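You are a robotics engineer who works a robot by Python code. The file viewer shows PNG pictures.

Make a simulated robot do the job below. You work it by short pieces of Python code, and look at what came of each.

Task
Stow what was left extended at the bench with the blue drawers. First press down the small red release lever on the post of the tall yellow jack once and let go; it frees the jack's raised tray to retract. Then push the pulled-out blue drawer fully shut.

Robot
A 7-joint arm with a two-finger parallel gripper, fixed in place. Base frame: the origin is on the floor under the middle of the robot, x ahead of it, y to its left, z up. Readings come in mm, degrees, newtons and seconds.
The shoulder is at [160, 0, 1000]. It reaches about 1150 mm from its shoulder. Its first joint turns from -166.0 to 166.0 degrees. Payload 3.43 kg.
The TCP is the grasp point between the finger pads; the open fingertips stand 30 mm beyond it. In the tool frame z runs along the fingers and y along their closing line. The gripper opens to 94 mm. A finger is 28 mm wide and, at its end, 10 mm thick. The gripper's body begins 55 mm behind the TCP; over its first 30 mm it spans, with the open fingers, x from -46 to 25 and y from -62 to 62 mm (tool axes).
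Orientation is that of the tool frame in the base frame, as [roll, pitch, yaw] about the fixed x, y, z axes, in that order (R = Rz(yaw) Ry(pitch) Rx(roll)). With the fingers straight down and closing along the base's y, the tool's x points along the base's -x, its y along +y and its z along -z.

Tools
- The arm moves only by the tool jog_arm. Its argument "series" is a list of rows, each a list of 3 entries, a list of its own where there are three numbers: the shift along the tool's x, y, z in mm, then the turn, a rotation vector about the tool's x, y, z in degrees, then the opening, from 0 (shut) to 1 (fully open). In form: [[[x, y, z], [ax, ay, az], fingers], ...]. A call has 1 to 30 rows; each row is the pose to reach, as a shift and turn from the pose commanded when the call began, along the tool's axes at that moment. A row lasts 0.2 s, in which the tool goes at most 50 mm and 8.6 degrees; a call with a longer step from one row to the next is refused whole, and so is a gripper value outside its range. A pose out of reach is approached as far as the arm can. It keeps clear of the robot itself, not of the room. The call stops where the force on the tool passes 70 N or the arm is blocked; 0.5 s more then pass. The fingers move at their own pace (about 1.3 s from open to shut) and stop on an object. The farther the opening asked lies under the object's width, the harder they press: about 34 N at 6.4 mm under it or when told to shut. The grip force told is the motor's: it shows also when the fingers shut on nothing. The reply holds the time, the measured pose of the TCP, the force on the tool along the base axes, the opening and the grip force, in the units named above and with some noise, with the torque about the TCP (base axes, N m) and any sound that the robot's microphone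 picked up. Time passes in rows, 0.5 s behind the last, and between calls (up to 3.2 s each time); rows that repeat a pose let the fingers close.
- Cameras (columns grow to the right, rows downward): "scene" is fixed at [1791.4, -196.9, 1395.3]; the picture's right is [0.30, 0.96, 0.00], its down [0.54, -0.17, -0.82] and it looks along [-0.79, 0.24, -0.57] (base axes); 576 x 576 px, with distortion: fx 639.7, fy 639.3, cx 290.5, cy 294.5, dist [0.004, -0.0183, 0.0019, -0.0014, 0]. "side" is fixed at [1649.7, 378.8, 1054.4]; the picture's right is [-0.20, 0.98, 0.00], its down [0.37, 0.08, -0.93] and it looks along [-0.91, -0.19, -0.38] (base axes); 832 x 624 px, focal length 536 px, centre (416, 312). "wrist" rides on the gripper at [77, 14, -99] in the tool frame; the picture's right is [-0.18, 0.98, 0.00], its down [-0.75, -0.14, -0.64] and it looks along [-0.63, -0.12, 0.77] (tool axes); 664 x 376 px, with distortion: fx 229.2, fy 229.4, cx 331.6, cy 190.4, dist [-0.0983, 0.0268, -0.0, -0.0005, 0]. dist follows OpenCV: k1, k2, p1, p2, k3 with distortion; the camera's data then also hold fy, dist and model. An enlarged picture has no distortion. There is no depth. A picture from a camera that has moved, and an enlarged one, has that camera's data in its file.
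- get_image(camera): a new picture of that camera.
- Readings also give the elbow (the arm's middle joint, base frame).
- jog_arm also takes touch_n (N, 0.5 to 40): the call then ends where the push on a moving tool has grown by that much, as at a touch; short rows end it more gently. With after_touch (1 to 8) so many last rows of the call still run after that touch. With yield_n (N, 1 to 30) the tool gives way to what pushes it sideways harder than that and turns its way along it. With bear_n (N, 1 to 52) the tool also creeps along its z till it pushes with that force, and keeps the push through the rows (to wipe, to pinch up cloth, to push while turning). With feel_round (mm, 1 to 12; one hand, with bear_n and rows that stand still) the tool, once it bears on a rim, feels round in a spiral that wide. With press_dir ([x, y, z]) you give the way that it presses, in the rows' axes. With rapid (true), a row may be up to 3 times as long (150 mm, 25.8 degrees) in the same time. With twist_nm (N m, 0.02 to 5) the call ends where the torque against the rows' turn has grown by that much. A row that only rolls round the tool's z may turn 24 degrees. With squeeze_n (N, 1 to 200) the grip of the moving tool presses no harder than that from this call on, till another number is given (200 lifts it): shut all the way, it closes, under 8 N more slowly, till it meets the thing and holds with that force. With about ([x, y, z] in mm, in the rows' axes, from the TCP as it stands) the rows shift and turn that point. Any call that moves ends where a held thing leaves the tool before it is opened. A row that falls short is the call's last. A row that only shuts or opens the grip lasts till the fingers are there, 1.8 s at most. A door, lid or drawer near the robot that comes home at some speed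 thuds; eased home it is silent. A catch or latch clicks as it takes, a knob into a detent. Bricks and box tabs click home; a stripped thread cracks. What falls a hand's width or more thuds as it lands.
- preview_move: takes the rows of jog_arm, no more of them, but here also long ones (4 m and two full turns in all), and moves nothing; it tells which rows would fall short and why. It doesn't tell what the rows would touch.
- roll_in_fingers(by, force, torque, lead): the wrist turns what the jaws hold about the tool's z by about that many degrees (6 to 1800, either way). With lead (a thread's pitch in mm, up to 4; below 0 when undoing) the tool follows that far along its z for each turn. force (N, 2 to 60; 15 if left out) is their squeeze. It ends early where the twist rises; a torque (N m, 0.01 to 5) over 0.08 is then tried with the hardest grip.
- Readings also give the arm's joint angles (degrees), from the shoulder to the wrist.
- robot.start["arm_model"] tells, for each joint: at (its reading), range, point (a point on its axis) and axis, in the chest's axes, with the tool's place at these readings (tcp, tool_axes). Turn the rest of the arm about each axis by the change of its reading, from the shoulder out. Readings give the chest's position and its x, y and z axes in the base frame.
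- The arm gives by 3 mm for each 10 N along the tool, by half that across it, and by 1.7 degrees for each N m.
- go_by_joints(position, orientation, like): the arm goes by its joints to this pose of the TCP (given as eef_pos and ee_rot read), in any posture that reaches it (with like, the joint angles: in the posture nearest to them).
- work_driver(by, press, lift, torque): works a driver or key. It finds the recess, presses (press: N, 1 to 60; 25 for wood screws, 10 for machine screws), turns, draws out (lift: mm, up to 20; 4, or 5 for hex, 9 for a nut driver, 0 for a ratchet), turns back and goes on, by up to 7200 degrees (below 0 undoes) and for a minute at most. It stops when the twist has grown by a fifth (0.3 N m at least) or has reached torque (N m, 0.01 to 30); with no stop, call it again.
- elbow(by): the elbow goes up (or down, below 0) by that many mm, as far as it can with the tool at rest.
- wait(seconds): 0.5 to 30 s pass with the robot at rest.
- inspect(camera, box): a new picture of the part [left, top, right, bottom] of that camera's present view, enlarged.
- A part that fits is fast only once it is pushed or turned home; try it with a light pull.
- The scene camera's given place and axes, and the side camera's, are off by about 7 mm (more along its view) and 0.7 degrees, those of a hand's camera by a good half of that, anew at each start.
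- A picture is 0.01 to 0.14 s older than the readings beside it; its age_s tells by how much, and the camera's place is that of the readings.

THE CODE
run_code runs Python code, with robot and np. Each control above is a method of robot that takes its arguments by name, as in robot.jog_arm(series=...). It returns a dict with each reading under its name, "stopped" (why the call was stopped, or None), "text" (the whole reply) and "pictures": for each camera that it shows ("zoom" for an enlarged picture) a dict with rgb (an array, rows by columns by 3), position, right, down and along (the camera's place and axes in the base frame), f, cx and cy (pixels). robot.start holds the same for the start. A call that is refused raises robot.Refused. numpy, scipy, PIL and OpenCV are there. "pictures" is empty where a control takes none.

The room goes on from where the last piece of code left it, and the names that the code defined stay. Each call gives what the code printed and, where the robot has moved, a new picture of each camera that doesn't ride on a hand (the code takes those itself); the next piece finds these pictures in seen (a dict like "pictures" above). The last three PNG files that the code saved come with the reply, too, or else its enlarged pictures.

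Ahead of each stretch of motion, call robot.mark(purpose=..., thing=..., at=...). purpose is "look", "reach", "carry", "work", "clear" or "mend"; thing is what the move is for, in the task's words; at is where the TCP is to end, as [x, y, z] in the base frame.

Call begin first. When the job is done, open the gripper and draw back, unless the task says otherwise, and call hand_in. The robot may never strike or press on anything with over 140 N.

Request:
begin()

```text
The code runs in /workdir/runs/start0.
time_s: 0.0
eef_pos: [576.5, -157.8, 790.3]
ee_rot: [-180.0, 0.0, -180.0]
wrist_force: [0.6, 0.5, 0.2]
moment: [0.03, -0.01, 0.0]
gripper_width: 94.2
grip_force: 0.0
joint angles: [22.0, 29.5, 1.4, 134.7, -2.5, 15.8, -18.4]
elbow: [422.5, -106.1, 1412.3]
chest position: [160.6, 1.3, 998.6]
chest axes: [[1.0, 0.0, -0.0006], [0.0, 1.0, 0.0], [0.0006, 0.0, 1.0]]
at 0 s; pictures: scene, side
```

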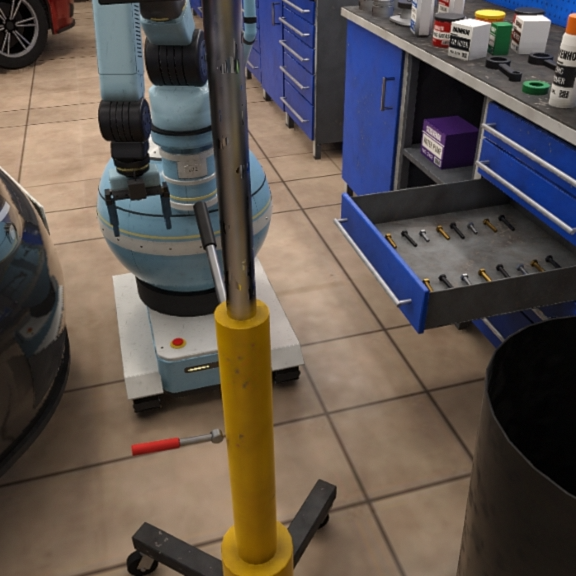

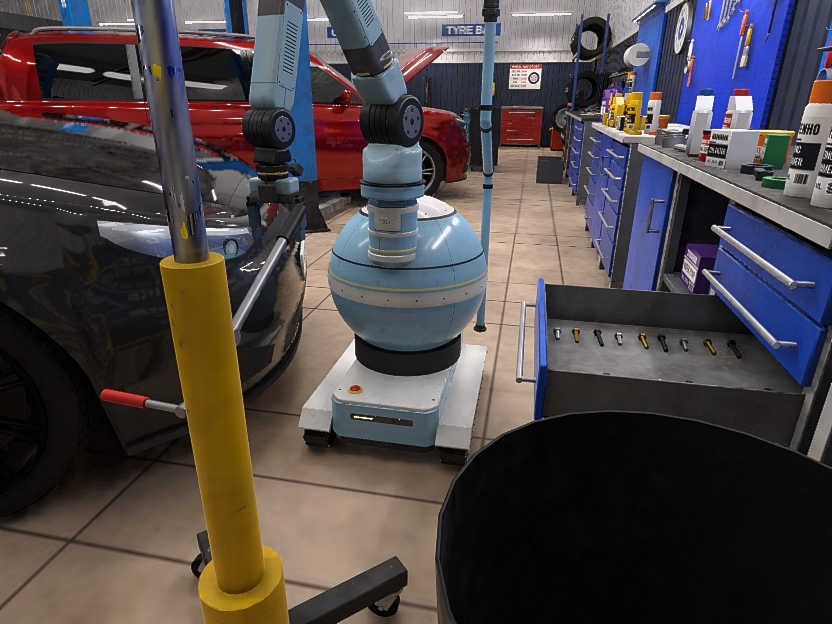

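```python
import json
s=robot.start
print(s.keys())
for k,v in s.items():
    if k!='pictures': print(k,v)
for c,p in s['pictures'].items():
    print(c,{k:v for k,v in p.items() if k!='rgb'})
from PIL import Image
r=robot.get_image(camera='wrist')
print(r['text'])
for c,p in r['pictures'].items():
    print(c,{k:v for k,v in p.items() if k!='rgb'})
    Image.fromarray(p['rgb']).save('w0.png')
z1=robot.inspect(camera='scene',box=[120,380,250,510])
z2=robot.inspect(camera='side',box=[90,350,220,450])
for i,z in enumerate([z1,z2]):
    p=z['pictures']['zoom'];print({k:v for k,v in p.items() if k!='rgb'},p['rgb'].shape)
    Image.fromarray(p['rgb']).save(f'z{i}.png')
```

```text
dict_keys(['stopped', 'text', 'time_s', 'eef_pos', 'ee_rot', 'wrist_force', 'moment', 'gripper_width', 'grip_force', 'joint angles', 'elbow', 'chest position', 'chest axes', 'pictures', 'arm_model'])
stopped None
text time_s: 0.0
eef_pos: [576.5, -157.8, 790.3]
ee_rot: [-180.0, 0.0, -180.0]
wrist_force: [0.6, 0.5, 0.2]
moment: [0.03, -0.01, 0.0]
gripper_width: 94.2
grip_force: 0.0
joint angles: [22.0, 29.5, 1.4, 134.7, -2.5, 15.8, -18.4]
elbow: [422.5, -106.1, 1412.3]
chest position: [160.6, 1.3, 998.6]
chest axes: [[1.0, 0.0, -0.0006], [0.0, 1.0, 0.0], [0.0006, 0.0, 1.0]]
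time_s 0.0
eef_pos [576.5, -157.8, 790.3]
ee_rot [-180.0, 0.0, -180.0]
wrist_force [0.6, 0.5, 0.2]
moment [0.03, -0.01, 0.0]
gripper_width 94.2
grip_force 0.0
joint angles [22.0, 29.5, 1.4, 134.7, -2.5, 15.8, -18.4]
elbow [422.5, -106.1, 1412.3]
chest position [160.6, 1.3, 998.6]
chest axes [[1.0, 0.0, -0.0006], [0.0, 1.0, 0.0], [0.0006, 0.0, 1.0]]
arm_model {'at': [22.02, 29.52, 1.38, 134.7, -2.5, 15.8, -18.41], 'range': [[-164.0, 164.0], [-84.0, 118.0], [-147.0, 147.0], [2.0, 147.0], [-164.0, 164.0], [-115.0, 115.0], [-172.0, 172.0]], 'point': [[-0.5, 0.0, -158.4], [-0.6, 0.0, 1.6], [67.6, -27.6, 131.7], [261.7, -105.0, 414.2], [336.8, -132.0, 289.8], [414.6, -157.8, 0.8], [414.6, -157.8, -69.2]], 'axis': [[0.0006, 0.0, -1.0], [0.3749, 0.9271, 0.0002], [0.4562, -0.1847, 0.8705], [0.3553, 0.9347, 0.0121], [0.259, -0.086, -0.9621], [0.3158, 0.9488, 0.0002], [0.0007, 0.0, -1.0]], 'slides': [False, False, False, False, False, False, False], 'tcp': [414.7, -157.8, -204.2], 'tool_axes': [[-1.0, 0.0, -0.0007], [0.0, 1.0, 0.0], [0.0007, 0.0, -1.0]]}
scene {'position': array([1791.4, -196.9, 1395.3]), 'right': array([0.2964, 0.9551, 0.    ]), 'down': array([ 0.5433, -0.1686, -0.8224]), 'along': array([-0.7855,  0.2438, -0.5689]), 'f': 639.7, 'cx': 290.5, 'cy': 294.5, 'fy': 639.3, 'dist': array([ 0.004 , -0.0183,  0.0019, -0.0014,  0.    ]), 'model': 'radial', 'age_s': 0.085}
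wrist {'position': array([ 499.8, -142.9,  892.6]), 'right': array([ 1.823e-01,  9.832e-01, -4.000e-04]), 'down': array([ 0.7527, -0.1393,  0.6434]), 'along': array([ 0.6326, -0.1176, -0.7655]), 'f': 229.2, 'cx': 331.6, 'cy': 190.4, 'fy': 229.4, 'dist': array([-0.0983,  0.0268, -0.    , -0.0005,  0.    ]), 'model': 'radial', 'age_s': 0.036}
side {'position': array([1649.7,  378.8, 1054.4]), 'right': array([-0.2025,  0.9793,  0.    ]), 'down': array([ 0.3702,  0.0766, -0.9258]), 'along': array([-0.9066, -0.1875, -0.378 ]), 'f': 535.9, 'cx': 416.0, 'cy': 312.0, 'age_s': 0.069}
taken
wrist {'position': array([ 499.8, -142.9,  892.6]), 'right': array([ 1.823e-01,  9.832e-01, -4.000e-04]), 'down': array([ 0.7527, -0.1393,  0.6434]), 'along': array([ 0.6326, -0.1176, -0.7655]), 'f': 229.2, 'cx': 331.6, 'cy': 190.4, 'fy': 229.4, 'dist': array([-0.0983,  0.0268, -0.    , -0.0005,  0.    ]), 'model': 'radial', 'age_s': 0.036}
{'position': array([1791.4, -196.9, 1395.3]), 'right': array([0.2964, 0.9551, 0.    ]), 'down': array([ 0.5433, -0.1686, -0.8224]), 'along': array([-0.7855,  0.2438, -0.5689]), 'f': 2839.4, 'cx': 755.1, 'cy': -379.0, 'age_s': 0.085} (576, 576, 3)
{'position': array([1649.7,  378.8, 1054.4]), 'right': array([-0.2025,  0.9793,  0.    ]), 'down': array([ 0.3702,  0.0766, -0.9258]), 'along': array([-0.9066, -0.1875, -0.378 ]), 'f': 3343.9, 'cx': 2044.6, 'cy': -237.1, 'age_s': 0.069} (624, 832, 3)
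at 0 s; pictures: w0.png, z0.png, z1.png
```

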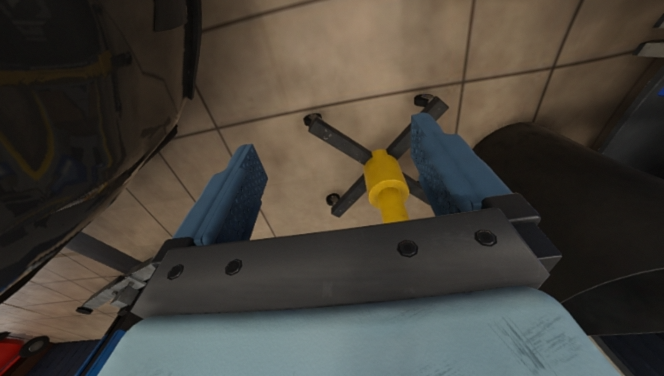

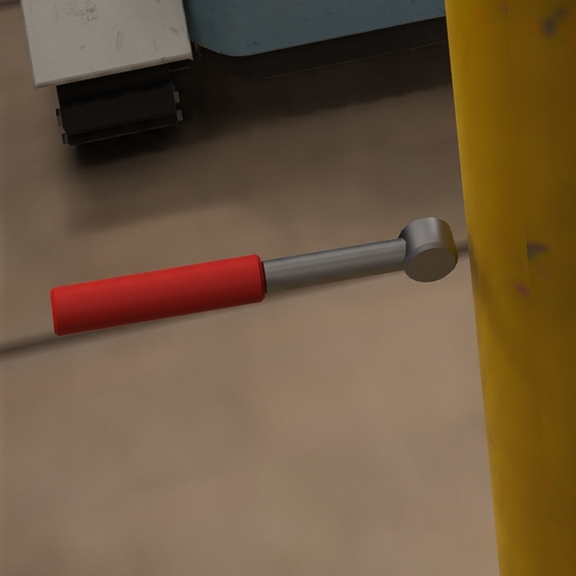

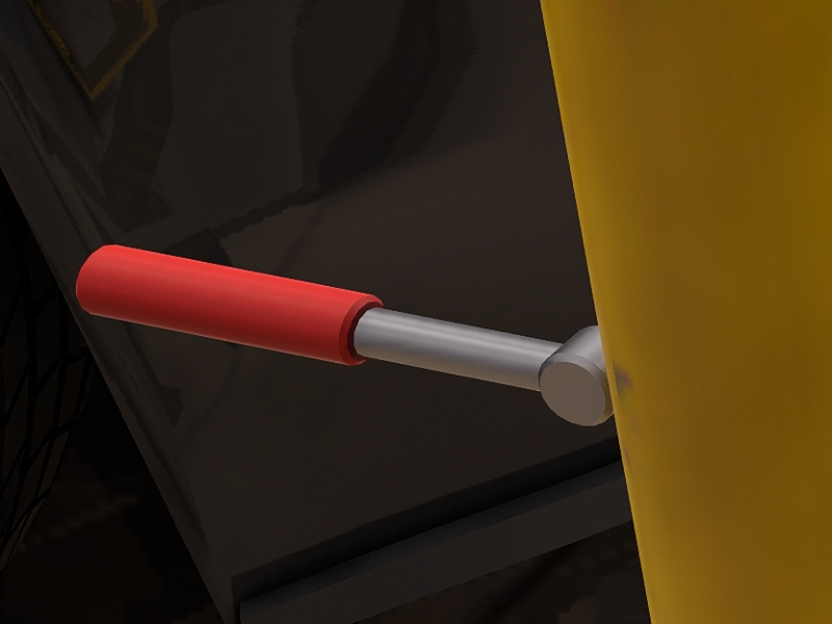

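```python
import cv2
def ray(p,u,v):
    fy=p.get('fy',p['f'])
    if 'dist' in p:
        K=np.array([[p['f'],0,p['cx']],[0,fy,p['cy']],[0,0,1.]])
        x,y=cv2.undistortPoints(np.array([[[u,v]]],float),K,np.array(p['dist'],float))[0,0]
    else: x,y=(u-p['cx'])/p['f'],(v-p['cy'])/fy
    d=x*np.array(p['right'])+y*np.array(p['down'])+np.array(p['along'])
    return np.array(p['position'],float),d/np.linalg.norm(d)
def tri(*rs):
    A=np.zeros((3,3));b=np.zeros(3)
    for o,d in rs:
        M=np.eye(3)-np.outer(d,d);A+=M;b+=M@o
    x=np.linalg.solve(A,b)
    return x.round(1),[round(float(np.linalg.norm(np.cross(x-o,d))),1) for o,d in rs]
def proj(p,X):
    d=np.array(X,float)-p['position'];z=d@p['along'];x=d@p['right']/z;y=d@p['down']/z
    if 'dist' in p:
        k1,k2,p1,p2,k3=p['dist'];r2=x*x+y*y;f=1+k1*r2+k2*r2*r2
        x,y=x*f+2*p1*x*y+p2*(r2+2*x*x),y*f+p1*(r2+2*y*y)+2*p2*x*y
    return np.array([p['cx']+p['f']*x,p['cy']+p.get('fy',p['f'])*y]).round(1)
A=z1['pictures']['zoom'];B=z2['pictures']['zoom']
SC=s['pictures']['scene'];SI=s['pictures']['side']
print('tip',tri(ray(A,54,312),ray(B,93,279)))
print('red in',tri(ray(A,263,278),ray(B,364,330)))
print('pivot face',tri(ray(A,432,262),ray(B,574,392)))
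print('post top',tri(ray(SC,242,313),ray(SI,192,262)))
print('pump tip',tri(ray(SC,199,204),ray(SI,300,207)))
print('pump mid',tri(ray(SC,209,247),ray(SI,284,240)))
z3=robot.inspect(camera='scene',box=[320,170,480,345])
z4=robot.inspect(camera='side',box=[470,270,680,430])
z5=robot.inspect(camera='scene',box=[85,150,235,260])
z6=robot.inspect(camera='side',box=[210,160,330,260])
for i,z in enumerate([z3,z4]):
    Image.fromarray(z['pictures']['zoom']['rgb']).save(f'z{i}.png')
a=z5['pictures']['zoom']['rgb'];b=z6['pictures']['zoom']['rgb'];print(a.shape,b.shape)
im=np.zeros((624,a.shape[1]+b.shape[1],3),np.uint8);im[:a.shape[0],:a.shape[1]]=a;im[:b.shape[0],a.shape[1]:]=b
Image.fromarray(im).save('z2.png')
```

```text
tip (array([1059.9, -228.8,  628.3]), [5.2, 5.2])
red in (array([1060.6, -155.4,  623. ]), [5.6, 5.6])
pivot face (array([1067.6,  -95.3,  618.5]), [5.1, 5.1])
post top (array([1056.7,  -41.7,  849.4]), [3.2, 3.2])
pump tip (array([708. , -39.4, 855.1]), [1.5, 1.5])
pump mid (array([790.3, -39.6, 810.6]), [3.6, 3.6])
(576, 576, 3) (624, 832, 3)
at 0 s; pictures: z0.png, z1.png, z2.png
```

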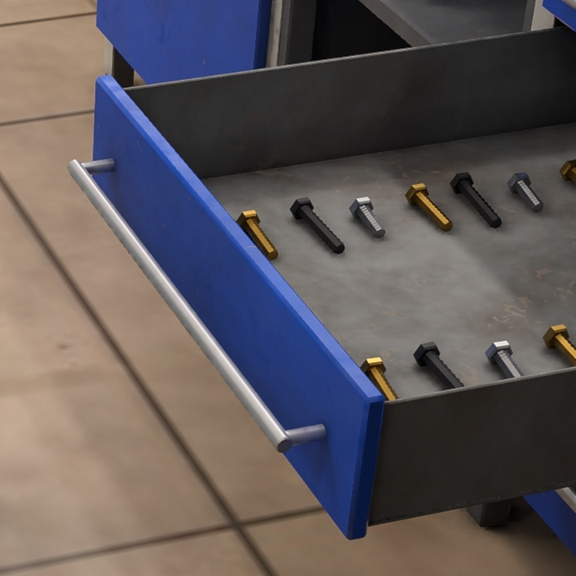

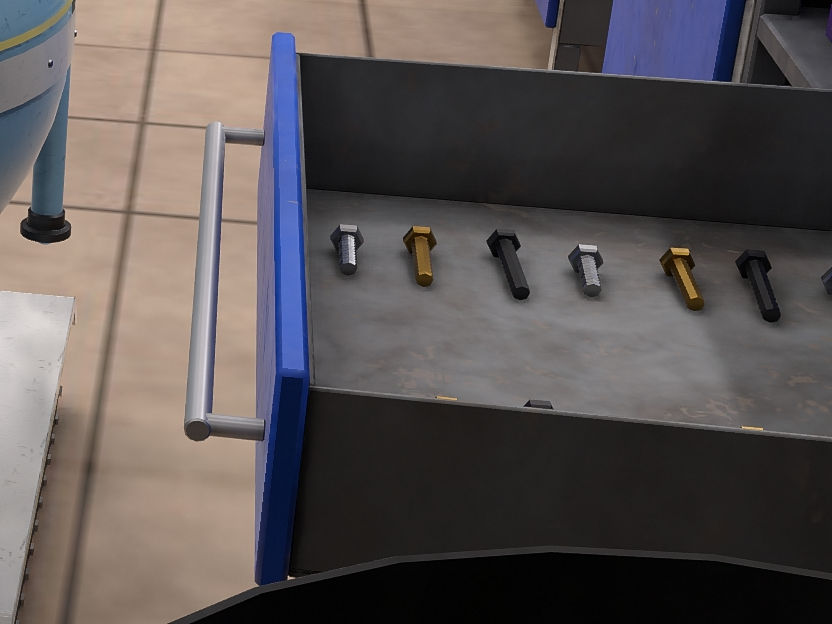

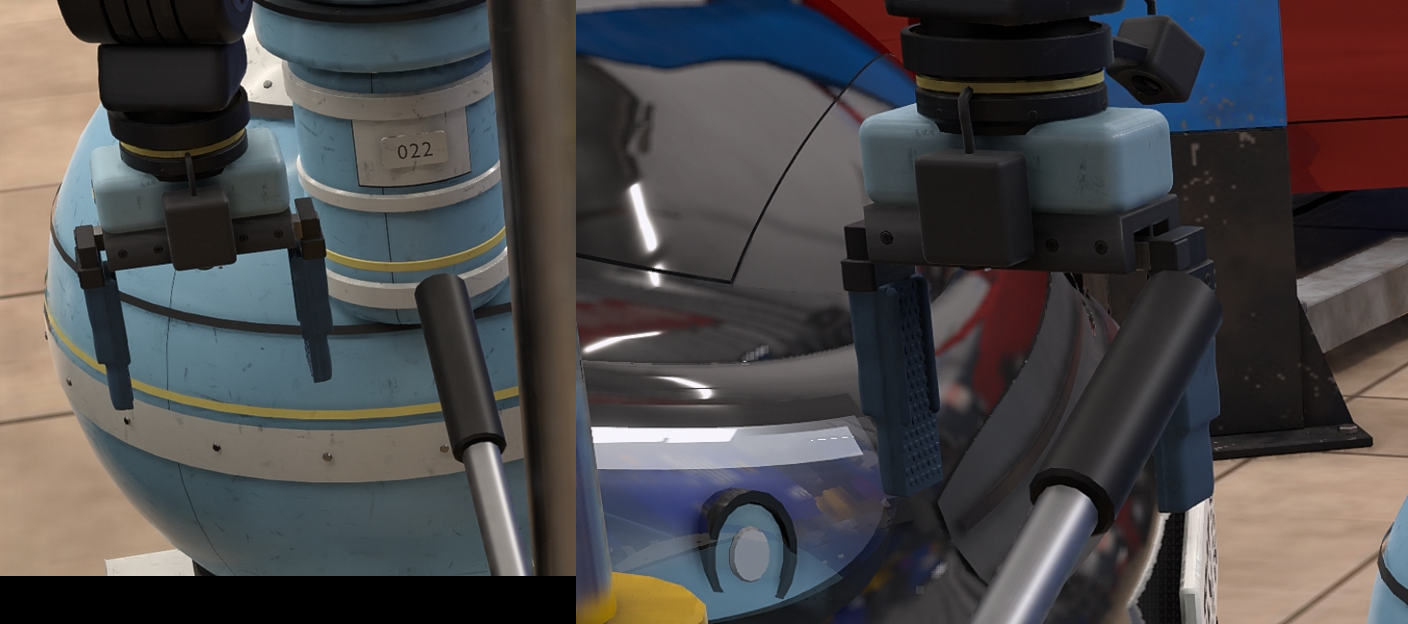

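```python
C=z3['pictures']['zoom'];D=z4['pictures']['zoom'];E=z5['pictures']['zoom'];F=z6['pictures']['zoom']
print('handle near end',tri(ray(C,285,445),ray(D,197,429)))
print('handle far end',tri(ray(C,74,166),ray(D,215,128)))
print('front top far',tri(ray(C,104,77),ray(D,284,35)))
print('front top near',tri(ray(C,376,400),ray(D,292,373)))
print('front bot near',tri(ray(C,357,538),ray(D,271,583)))
print('post near',tri(ray(C,324,431),ray(D,263,430)))
print('post far',tri(ray(C,113,164),ray(D,263,137)))
print('finger -y',tri(ray(E,123,408),ray(F,914-576,493)))
print('finger +y',tri(ray(E,322,380),ray(F,1186-576,510)))
for y in(-52,52):
    X=np.array([576.5,-157.8+y,760.3]);print(proj(E,X),proj(F,X)+[576,0])
z7=robot.inspect(camera='scene',box=[440,80,576,260])
z8=robot.inspect(camera='side',box=[660,170,832,420])
z9=robot.inspect(camera='side',box=[60,0,360,300])
for i,z in enumerate([z7,z8,z9]):
    Image.fromarray(z['pictures']['zoom']['rgb']).save(f'z{i}.png')
```

```text
handle near end (array([737.4, 388.8, 550.5]), [0.8, 0.8])
handle far end (array([316.3, 390.2, 549.9]), [2.0, 2.0])
front top far (array([270.7, 431.7, 604.4]), [3.3, 3.3])
front top near (array([780.7, 428.4, 608.1]), [0.5, 0.5])
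front bot near (array([783.3, 427.9, 496. ]), [2.2, 2.2])
post near (array([732.7, 420.5, 551.7]), [0.1, 0.1])
post far (array([324.6, 422.1, 550. ]), [2.9, 2.9])
finger -y (array([ 598.5, -194.9,  755.7]), [3.8, 3.8])
finger +y (array([603.7, -90.4, 757.3]), [2.9, 2.9])
[ 91.4 378.2] [897.7 472.3]
[287.2 350.8] [1170.9  487.1]
at 0 s; pictures: z0.png, z1.png, z2.png
```

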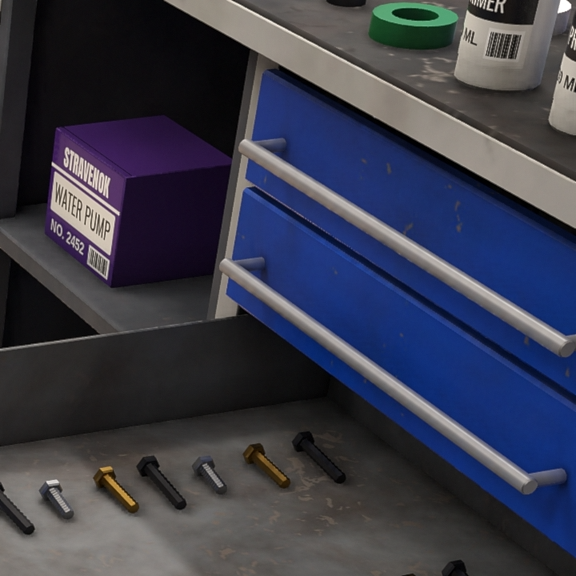

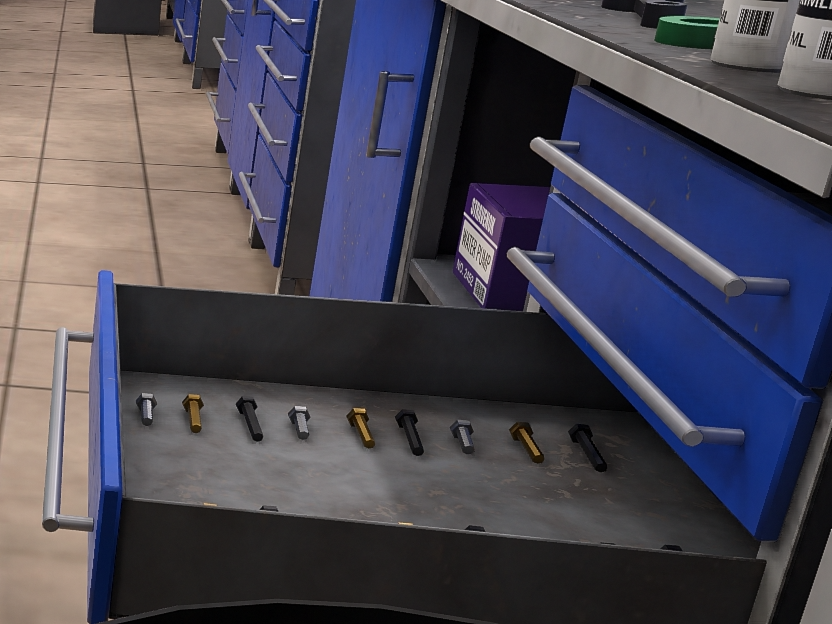

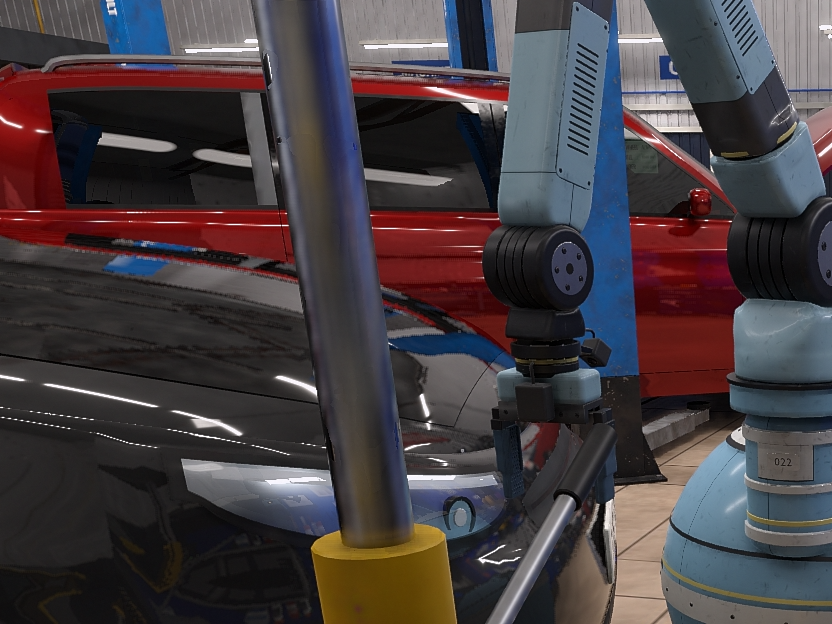

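```python
G=z7['pictures']['zoom'];H=z8['pictures']['zoom']
print('h1 far',tri(ray(G,245,147),ray(H,537,144)),'near',tri(ray(G,565,349),ray(H,735,287)))
print('h2 far',tri(ray(G,226,265),ray(H,514,254)),'near',tri(ray(G,529,486),ray(H,692,437)))
print('h2 post far',tri(ray(G,263,262),ray(H,552,258)),'near',tri(ray(G,564,475),ray(H,742,436)))
from scipy.spatial.transform import Rotation as Rot, Slerp
def Rof(rpy): return Rot.from_euler('xyz',rpy,degrees=True)
cur={'p':np.array(s['eef_pos'],float),'R':Rof(s['ee_rot'])}
def rows_of(poses,p0=None,R0=None):
    p0=cur['p'] if p0 is None else p0; R0=cur['R'] if R0 is None else R0
    return [[R0.inv().apply(np.array(p)-p0).round(2).tolist(),(R0.inv()*R).as_rotvec(degrees=True).round(3).tolist(),float(g)] for p,R,g in poses]
def steps(poses):
    P=[cur['p']]+[p for p,_,_ in poses];Q=[cur['R']]+[R for _,R,_ in poses]
    return max(np.linalg.norm(np.array(b)-a) for a,b in zip(P,P[1:])),max(np.degrees((a.inv()*b).magnitude()) for a,b in zip(Q,Q[1:]))
def go(poses,**k):
    r=robot.jog_arm(series=rows_of(poses),**k)
    if r['stopped'] is None: cur['p']=np.array(poses[-1][0],float);cur['R']=poses[-1][1]
    else: cur['p']=np.array(r['eef_pos'],float);cur['R']=Rof(r['ee_rot'])
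    print(r['text']);return r
ss=lambda t:(lambda u:u*u*(3-2*u))(np.clip(t,0,1))
R0=cur['R'];p0=cur['p'].copy()
RL=Rot.from_euler('y',-72,degrees=True)*R0
print(RL.as_matrix().round(2))
p1=np.array([1036,-212,685.])
N=17;path=[]
for i in range(1,N+1):
    t=i/N;u=ss(t);p=p0+(p1-p0)*u;p[1]=p0[1]+(p1[1]-p0[1])*ss(t*1.8)
    path.append((p,Rot.from_euler('y',-72*u,degrees=True)*R0,max(0,1-t*1.6)))
print(steps(path))
print(robot.preview_move(series=rows_of(path))['text'])
```

```text
h1 far (array([325.7, 806.1, 775.7]), [7.8, 7.8]) near (array([749.8, 801.1, 780.4]), [5.9, 5.9])
h2 far (array([333.2, 803.5, 671.8]), [7.2, 7.2]) near (array([760. , 795.1, 679.4]), [5.0, 5.0])
h2 post far (array([342.4, 834.1, 673.6]), [8.2, 8.2]) near (array([759. , 824.3, 682.8]), [5.3, 5.3])
[[-0.31  0.    0.95]
 [-0.    1.   -0.  ]
 [-0.95 -0.   -0.31]]
(np.float64(41.660147027256365), np.float64(6.345613677997148))
every row is in reach
at 0 s; pictures: scene, side
```

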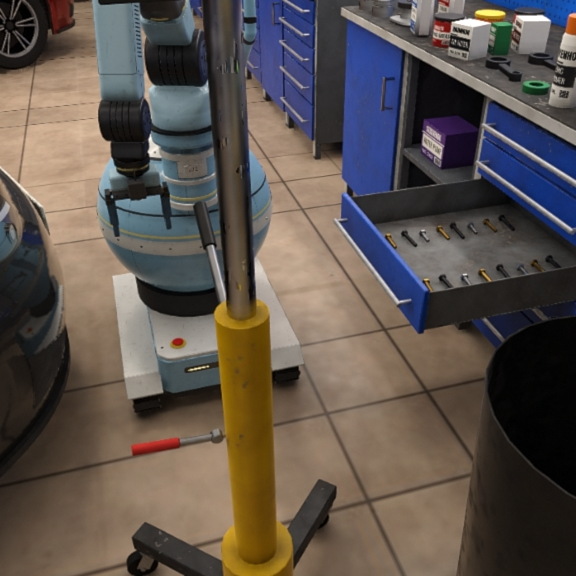

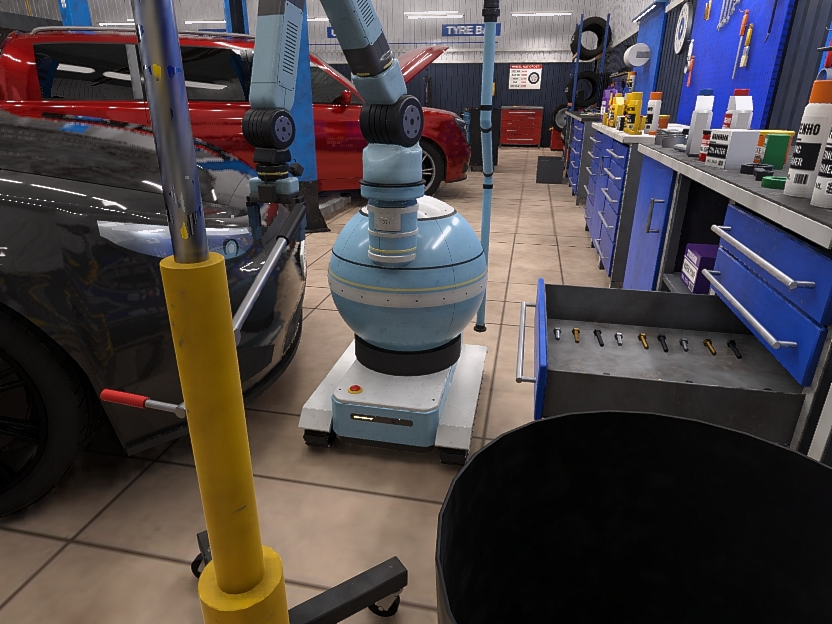

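```python
M=s['arm_model'];CH=np.array([160,0,1000.])
def fk(q):
    T=np.eye(4);pts=[];axs=[]
    for i in range(7):
        a=np.array(M['axis'][i]);a/=np.linalg.norm(a);p=np.array(M['point'][i])
        pts.append(T[:3,:3]@p+T[:3,3]+CH);axs.append(T[:3,:3]@a)
        R=Rot.from_rotvec(a*np.radians(q[i]-M['at'][i])).as_matrix()
        X=np.eye(4);X[:3,:3]=R;X[:3,3]=p-R@p;T=T@X
    return T[:3,:3]@M['tcp']+T[:3,3]+CH,Rot.from_matrix(T[:3,:3]@np.array(M['tool_axes']).T),pts,axs
def ik(q,p,R):
    q=np.array(q,float)
    for _ in range(200):
        P,Q,pts,axs=fk(q)
        e=np.r_[(p-P)/1000,(R*Q.inv()).as_rotvec()*.3]
        if np.linalg.norm(e)<1e-4:break
        J=np.array([np.r_[np.cross(a,(P-c)/1000),a*.3] for a,c in zip(axs,pts)]).T
        q+=0.5*np.degrees(J.T@np.linalg.solve(J@J.T+1e-4*np.eye(6),e))
    return q
def segd(a,b,c,d):
    t=np.linspace(0,1,40)[:,None];X=a+(b-a)*t;Y=c+(d-c)*t
    return np.linalg.norm(X[:,None]-Y[None],axis=2).min()
PH=(np.array([700,-53,858.]),np.array([1010,-53,690.]))
def sim(path,q):
    for p,R,g in path:
        q=ik(q,p,R);P,Q,pts,_=fk(q)
        print(np.round(p),q.round(),'el',pts[3].round(),'wr',pts[5].round(),'fore',round(segd(pts[4],pts[5],*PH)),'hand',round(segd(pts[5],P+Q.apply([0,0,30]),*PH)))
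    return q
q=sim(path,s['joint angles'])
print(robot.preview_move(series=rows_of(path)).keys())
```

```text
[ 581. -159.  789.] [ 22.  31.   2. 134.  -2.  15. -19.] el [ 428. -109. 1409.] wr [ 579. -159.  994.] fore 211 hand 160
[ 594. -164.  786.] [ 24.  31.   3. 133.  -2.  13. -19.] el [ 431. -116. 1405.] wr [ 584. -164.  991.] fore 208 hand 156
[ 614. -171.  782.] [ 25.  33.   5. 132.  -2.  10. -20.] el [ 436. -128. 1398.] wr [ 593. -171.  986.] fore 204 hand 150
[ 641. -179.  776.] [ 28.  34.   7. 130.  -1.   7. -21.] el [ 442. -143. 1389.] wr [ 605. -179.  977.] fore 198 hand 145
[ 672. -187.  768.] [ 31.  37.  10. 127.  -1.   3. -22.] el [ 449. -162. 1376.] wr [ 619. -187.  966.] fore 191 hand 143
[ 708. -196.  760.] [ 33.  40.  13. 124.  -2.  -2. -23.] el [ 457. -184. 1359.] wr [ 636. -196.  952.] fore 183 hand 145
[ 746. -203.  751.] [ 36.  43.  16. 121.  -3.  -7. -23.] el [ 467. -206. 1337.] wr [ 654. -203.  935.] fore 175 hand 150
[ 786. -209.  742.] [ 37.  47.  19. 118.  -4. -12. -24.] el [ 479. -227. 1312.] wr [ 675. -209.  915.] fore 167 hand 156
[ 826. -212.  733.] [ 39.  51.  21. 114.  -6. -18. -24.] el [ 491. -245. 1284.] wr [ 697. -212.  892.] fore 162 hand 159
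[ 866. -212.  724.] [ 39.  55.  24. 109.  -8. -23. -24.] el [ 505. -260. 1253.] wr [ 720. -212.  868.] fore 160 hand 159
[ 905. -212.  715.] [ 39.  60.  26. 105. -10. -27. -24.] el [ 518. -271. 1220.] wr [ 744. -212.  843.] fore 159 hand 159
[ 940. -212.  707.] [ 39.  64.  27. 100. -13. -31. -24.] el [ 530. -280. 1187.] wr [ 768. -212.  819.] fore 159 hand 159
[ 972. -212.  700.] [ 39.  68.  29.  95. -16. -34. -23.] el [ 540. -285. 1156.] wr [ 791. -212.  796.] fore 159 hand 159
[ 998. -212.  694.] [ 39.  71.  30.  91. -19. -36. -23.] el [ 549. -287. 1127.] wr [ 811. -212.  777.] fore 160 hand 159
[1018. -212.  689.] [ 39.  74.  31.  87. -21. -37. -22.] el [ 555. -288. 1105.] wr [ 827. -212.  762.] fore 161 hand 159
[1031. -212.  686.] [ 38.  76.  32.  85. -22. -38. -22.] el [ 559. -287. 1090.] wr [ 837. -212.  752.] fore 161 hand 159
[1036. -212.  685.] [ 38.  76.  32.  84. -23. -38. -22.] el [ 561. -286. 1085.] wr [ 841. -212.  748.] fore 162 hand 159
dict_keys(['stopped', 'text', 'every row is in reach', 'pictures'])
at 0 s; pictures: scene, side
```

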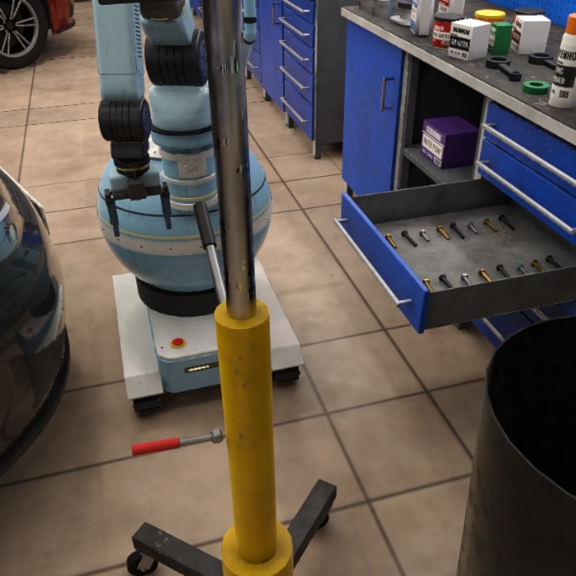

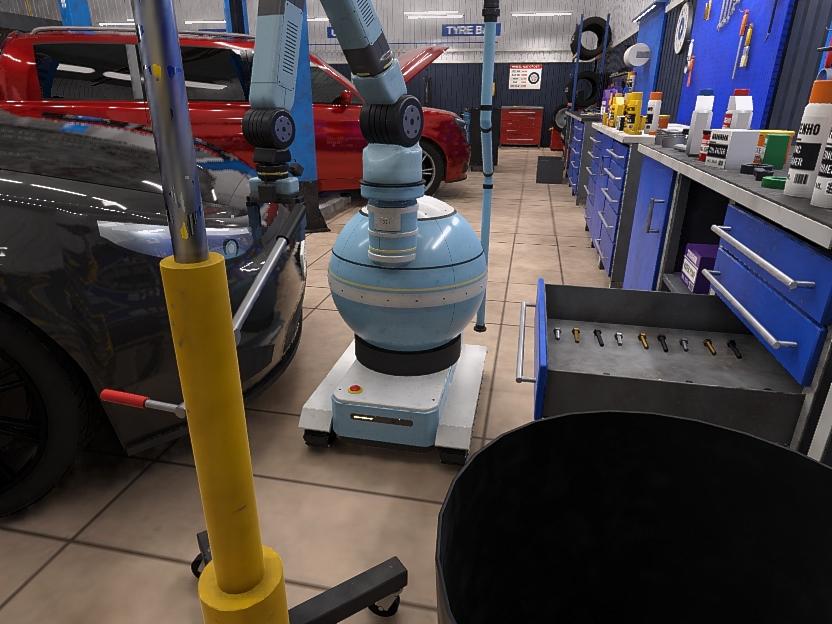

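```python
robot.mark(purpose='reach',thing='red release lever',at=p1.tolist())
r1=go(path)
w1=robot.get_image(camera='wrist')['pictures']['wrist']
A1=robot.inspect(camera='scene',box=[100,350,250,500])['pictures']['zoom']
B1=robot.inspect(camera='side',box=[70,300,230,430])['pictures']['zoom']
for i,z in enumerate([w1,A1,B1]): Image.fromarray(z['rgb']).save(f'z{i}.png')
```

```text
time_s: 4.6
eef_pos: [1034.9, -213.3, 687.4]
ee_rot: [179.6, 71.8, 179.6]
wrist_force: [1.0, 0.8, -0.6]
moment: [-0.01, 0.0, -0.01]
gripper_width: 0.1
grip_force: 27.2
joint angles: [38.8, 75.6, 32.9, 84.7, -22.3, -38.1, -22.5]
elbow: [557.4, -291.2, 1087.7]
joints allow a turn about the tool's z of: [300.0, -270.0]
chest position: [160.8, 1.3, 998.6]
chest axes: [[1.0, 0.0, -0.0008], [0.0, 1.0, 0.0], [0.0008, 0.0, 1.0]]
at 5 s; pictures: scene, side, z0.png, z1.png, z2.png
```

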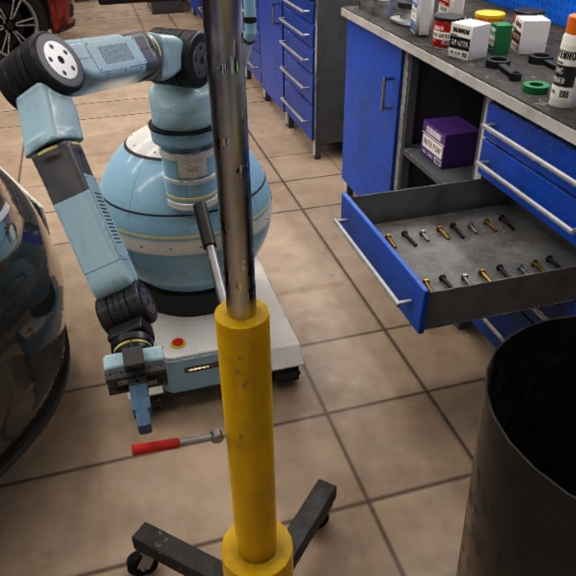

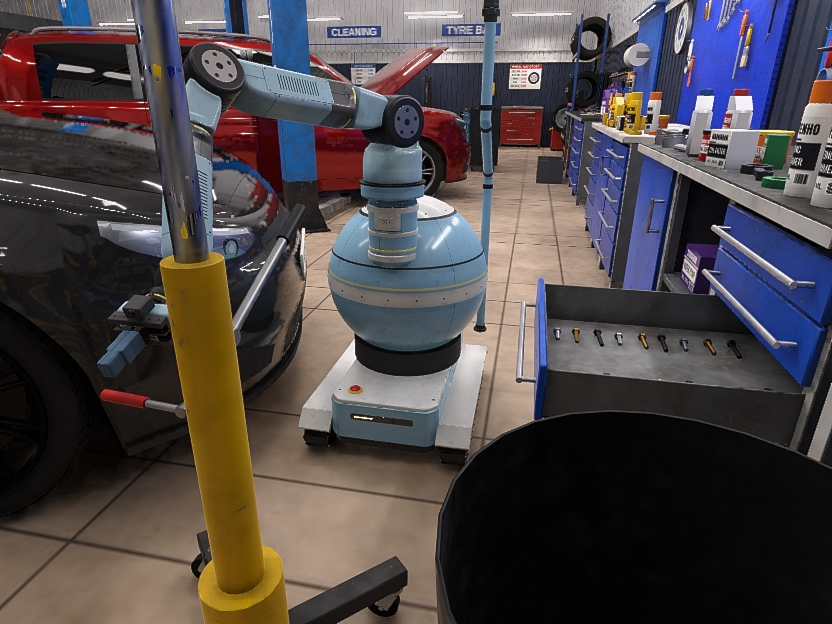

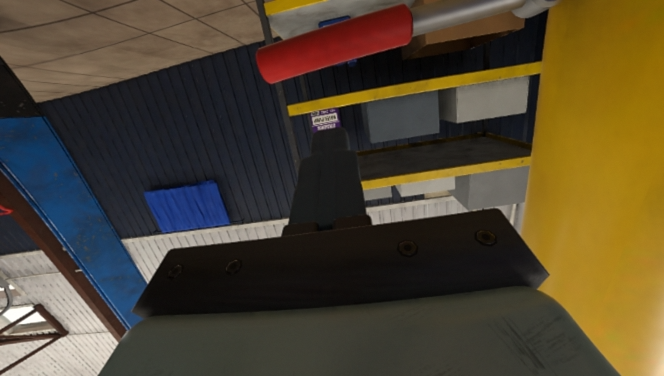

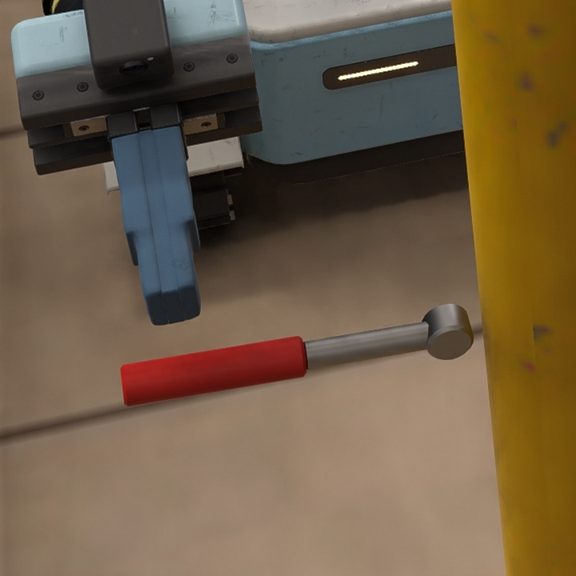

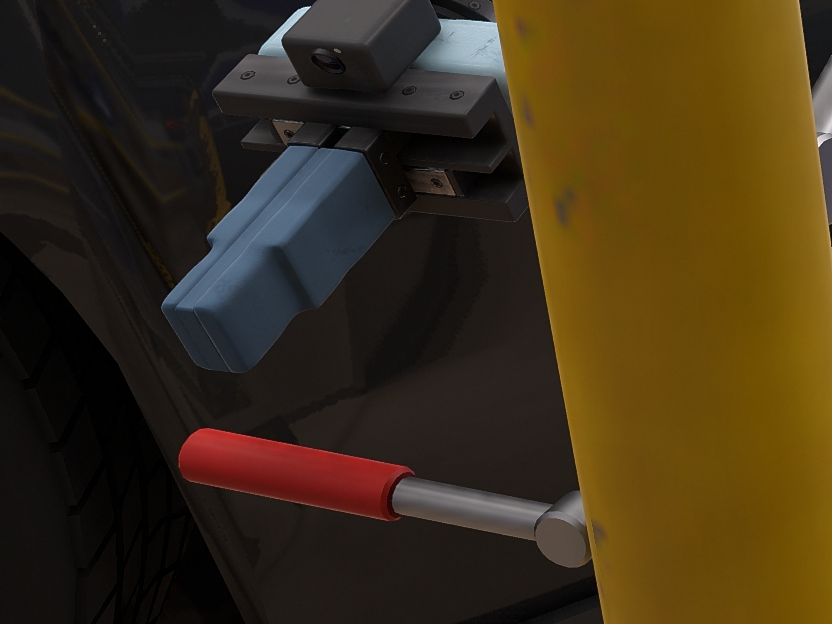

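```python
tipm,e=tri(ray(A1,174,306),ray(B1,205,339));tipt=np.array(r1['eef_pos'])+Rof(r1['ee_rot']).apply([0,0,30])
print(tipm,e,tipt,tipt-tipm)
da=np.array([174,306])-proj(A1,tipt);db=np.array([205,339])-proj(B1,tipt);print(da,db)
def t2(a,b,w=None):
    rs=[ray(A1,*(np.array(a)-da)),ray(B1,*(np.array(b)-db))]
    return tri(*rs),(tri(*rs,ray(w1,*w)) if w else None)
print('tip',t2((123,385),(193,455),(262,66)))
print('red in',t2((304,356),(399,493),(411,21)))
print('pivot face',t2((450,341),(562,540)))
```

```text
[1070.1 -203.3  677.3] [5.5, 5.5] [1063.39923469 -213.28952251  678.03018079] [-6.70076531 -9.98952251  0.73018079]
[26.3 22. ] [23.4 -0.6]
tip ((array([1052.3, -239.3,  628.4]), [0.7, 0.7]), (array([1048.8, -240.5,  624. ]), [1.6, 2.9, 2.7]))
red in ((array([1053.2, -165.8,  623.5]), [0.2, 0.2]), (array([1048. , -165.8,  618.3]), [0.2, 4.5, 4.4]))
pivot face ((array([1058.9, -105.5,  618.4]), [0.8, 0.8]), None)
at 5 s; pictures: none, as the robot has not moved
```

```python
def arc(a): 
    a=np.radians(a);return np.array([1045,-105.5-104*np.cos(a),617+26-104*np.sin(a)])
pa=cur['p'].copy();pb=arc(-6)
press=[(pa+(pb-pa)*t,RL,0) for t in (.35,.7,1)]+[(arc(a),RL,0) for a in np.linspace(-6,38,28)[1:]]
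robot.mark(purpose='work',thing='red release lever',at=arc(25).round().tolist())
r2=go(press,touch_n=14)
w2=robot.get_image(camera='wrist')['pictures']['wrist']
A2=robot.inspect(camera='scene',box=[100,380,250,530])['pictures']['zoom']
B2=robot.inspect(camera='side',box=[70,340,230,470])['pictures']['zoom']
for i,z in enumerate([w2,A2,B2]): Image.fromarray(z['rgb']).save(f'z{i}.png')
```

```text
time_s: 11.1
eef_pos: [1043.0, -201.1, 600.4]
ee_rot: [-179.3, 72.0, -179.9]
wrist_force: [-0.6, -4.0, 4.0]
moment: [0.02, -0.03, -0.01]
gripper_width: 0.1
grip_force: 26.7
joint angles: [35.7, 84.6, 31.2, 76.9, -24.9, -40.4, -21.6]
elbow: [578.8, -271.5, 1011.1]
joints allow a turn about the tool's z of: [280.0, -260.0]
chest position: [160.6, 1.3, 998.6]
chest axes: [[1.0, 0.0, -0.0006], [0.0, 1.0, 0.0], [0.0006, 0.0, 1.0]]
heard: thud
stopped in row 26: the force on the tool changed by as much as was asked; the commanded pose now lies on the row's line, as far along as the tool got
at 11 s; pictures: scene, side, z0.png, z1.png, z2.png
```

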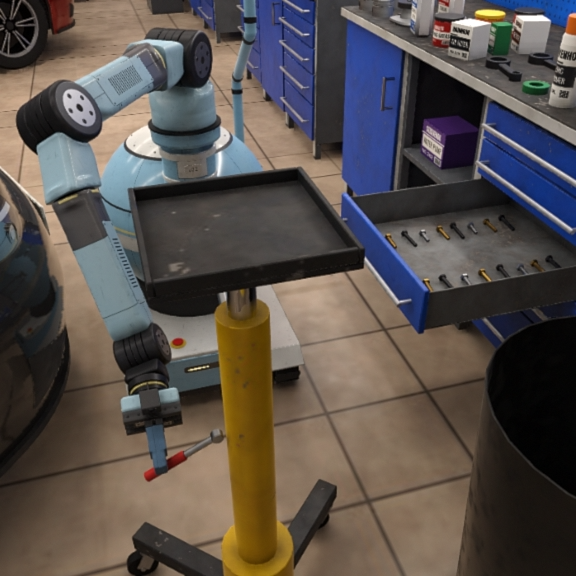

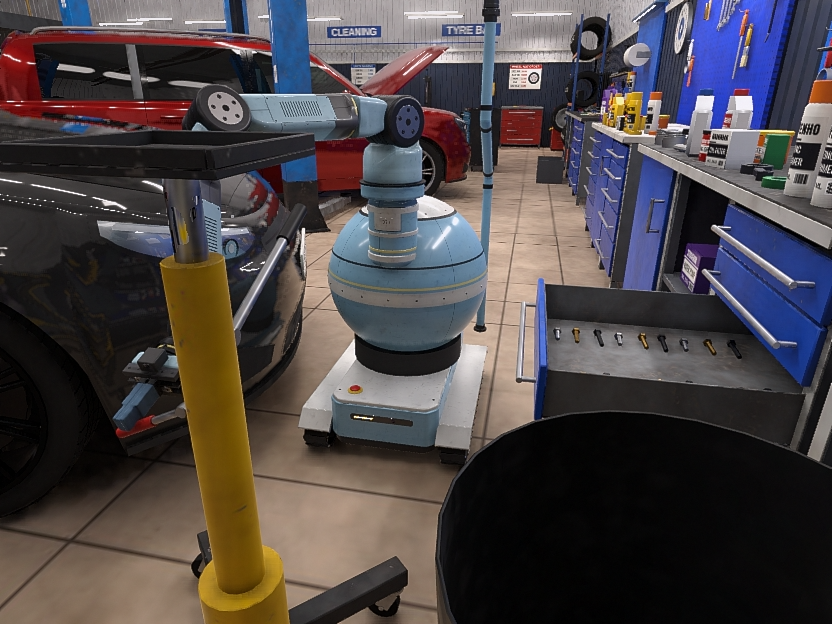

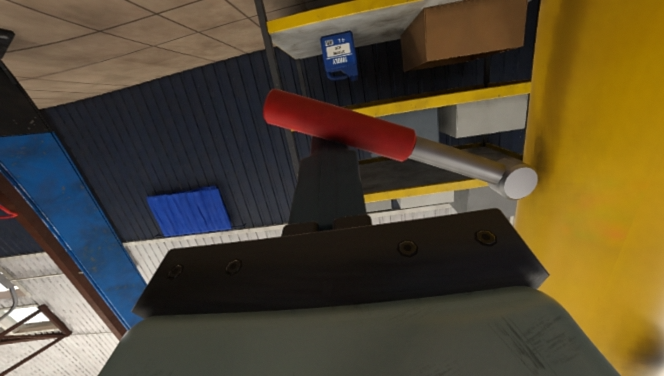

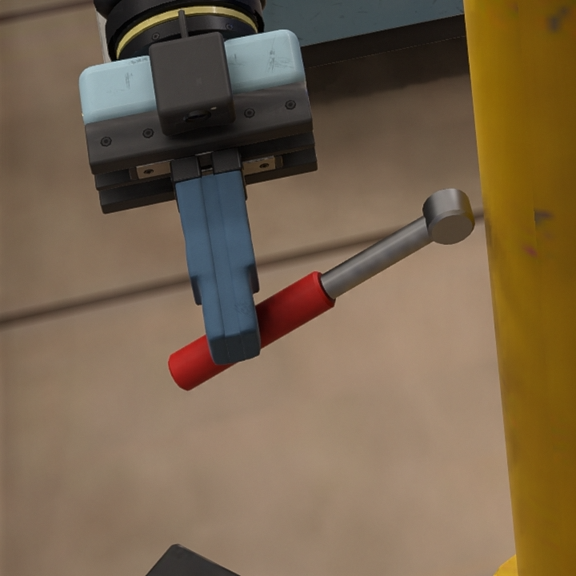

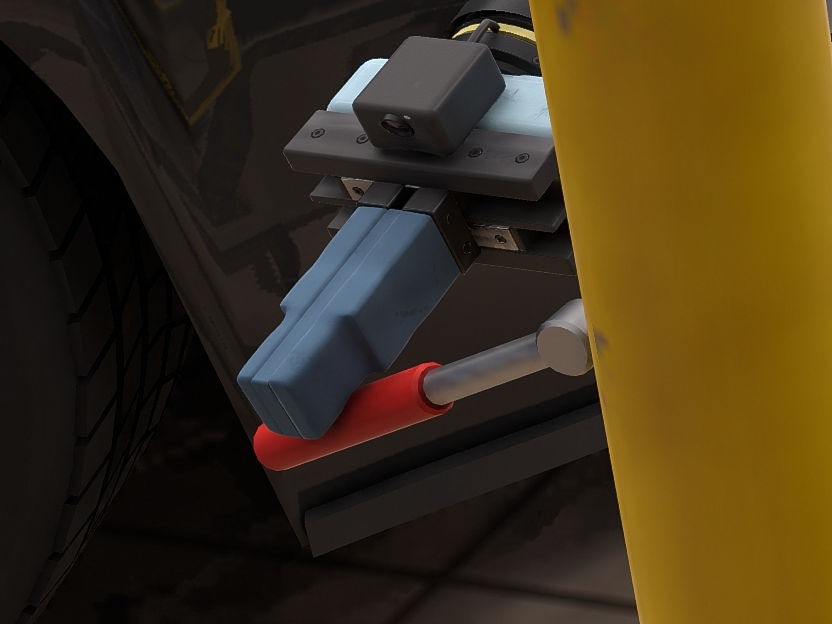

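```python
from scipy.optimize import least_squares
tip2=np.array(r2['eef_pos'])+Rof(r2['ee_rot']).apply([0,0,30])
def nrm(p,uv): return np.array([(uv[0]-p['cx'])/p['f'],(uv[1]-p['cy'])/p['f']])
known=[(tipt,nrm(A1,(174,306)),nrm(B1,(205,339))),(tip2,nrm(A2,(234,346)),nrm(B2,(279,406))),
 (np.array([587,-209.8,760.3]),nrm(E,(123,408)),nrm(F,(903-576,496))),(np.array([587,-105.8,760.3]),nrm(E,(322,380)),nrm(F,(1178-576,511)))]
free={'hn':(nrm(C,(285,445)),nrm(D,(197,429))),'hf':(nrm(C,(74,166)),nrm(D,(215,128))),'tf':(nrm(C,(104,77)),nrm(D,(284,35))),'tn':(nrm(C,(376,400)),nrm(D,(292,373))),'bn':(nrm(C,(357,538)),nrm(D,(271,583))),
'h1f':(nrm(G,(245,147)),nrm(H,(537,144))),'h1n':(nrm(G,(565,349)),nrm(H,(735,287))),'h2f':(nrm(G,(226,265)),nrm(H,(514,254))),'h2n':(nrm(G,(529,486)),nrm(H,(692,437))),'piv':(nrm(A,(432,262)),nrm(B,(574,392)))}
def cam(c,v):
    R=Rot.from_rotvec(v[3:],degrees=True);d=dict(c);d['position']=c['position']+v[:3]
    for k in('right','down','along'):d[k]=R.apply(c[k])
    return d
def pn(c,X): d=X-c['position'];return np.array([d@c['right'],d@c['down']])/(d@c['along'])
def res(v):
    a,b=cam(SC,v[:6]),cam(SI,v[6:12]);o=list(v[:12]/np.array([7,7,7,.6,.6,.6]*2));P=dict(zip(free,v[12:].reshape(-1,3)))
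    for X,u,w in known:o+=list((pn(a,X)-u)/.0015)+list((pn(b,X)-w)/.0015)
    for k,(u,w) in free.items():o+=list((pn(a,P[k])-u)/.001)+list((pn(b,P[k])-w)/.001)
    for i,j in(('hn','hf'),('tn','tf'),('h1n','h1f'),('h2n','h2f')):o.append((P[i][2]-P[j][2])/1.5)
    o+=list((P['h1n']-P['h2n'])[:2]/2)
    return np.array(o)
sol=least_squares(res,np.r_[np.zeros(12),np.tile([600,400,600.],len(free))]);V=sol.x
print(V[:12].round(2),sol.cost);
for k,X in zip(free,V[12:].reshape(-1,3)):print(k,X.round(1))
```

```text
[-3.42  4.6   1.06 -0.34  0.42  0.72  9.7  -3.73  2.45  0.34  0.45  0.03] 4.693995136114257
hn [695.6 388.4 535.2]
hf [254.3 388.6 535.4]
tf [209.9 431.  593.7]
tn [739.1 429.9 593.9]
bn [738.3 430.5 475.5]
h1f [256.4 824.2 768.4]
h1n [694.1 824.9 768.3]
h2f [256.  825.1 656.8]
h2n [694.4 824.9 656.7]
piv [1058.  -105.5  617.2]
at 11 s; pictures: none, as the robot has not moved
```

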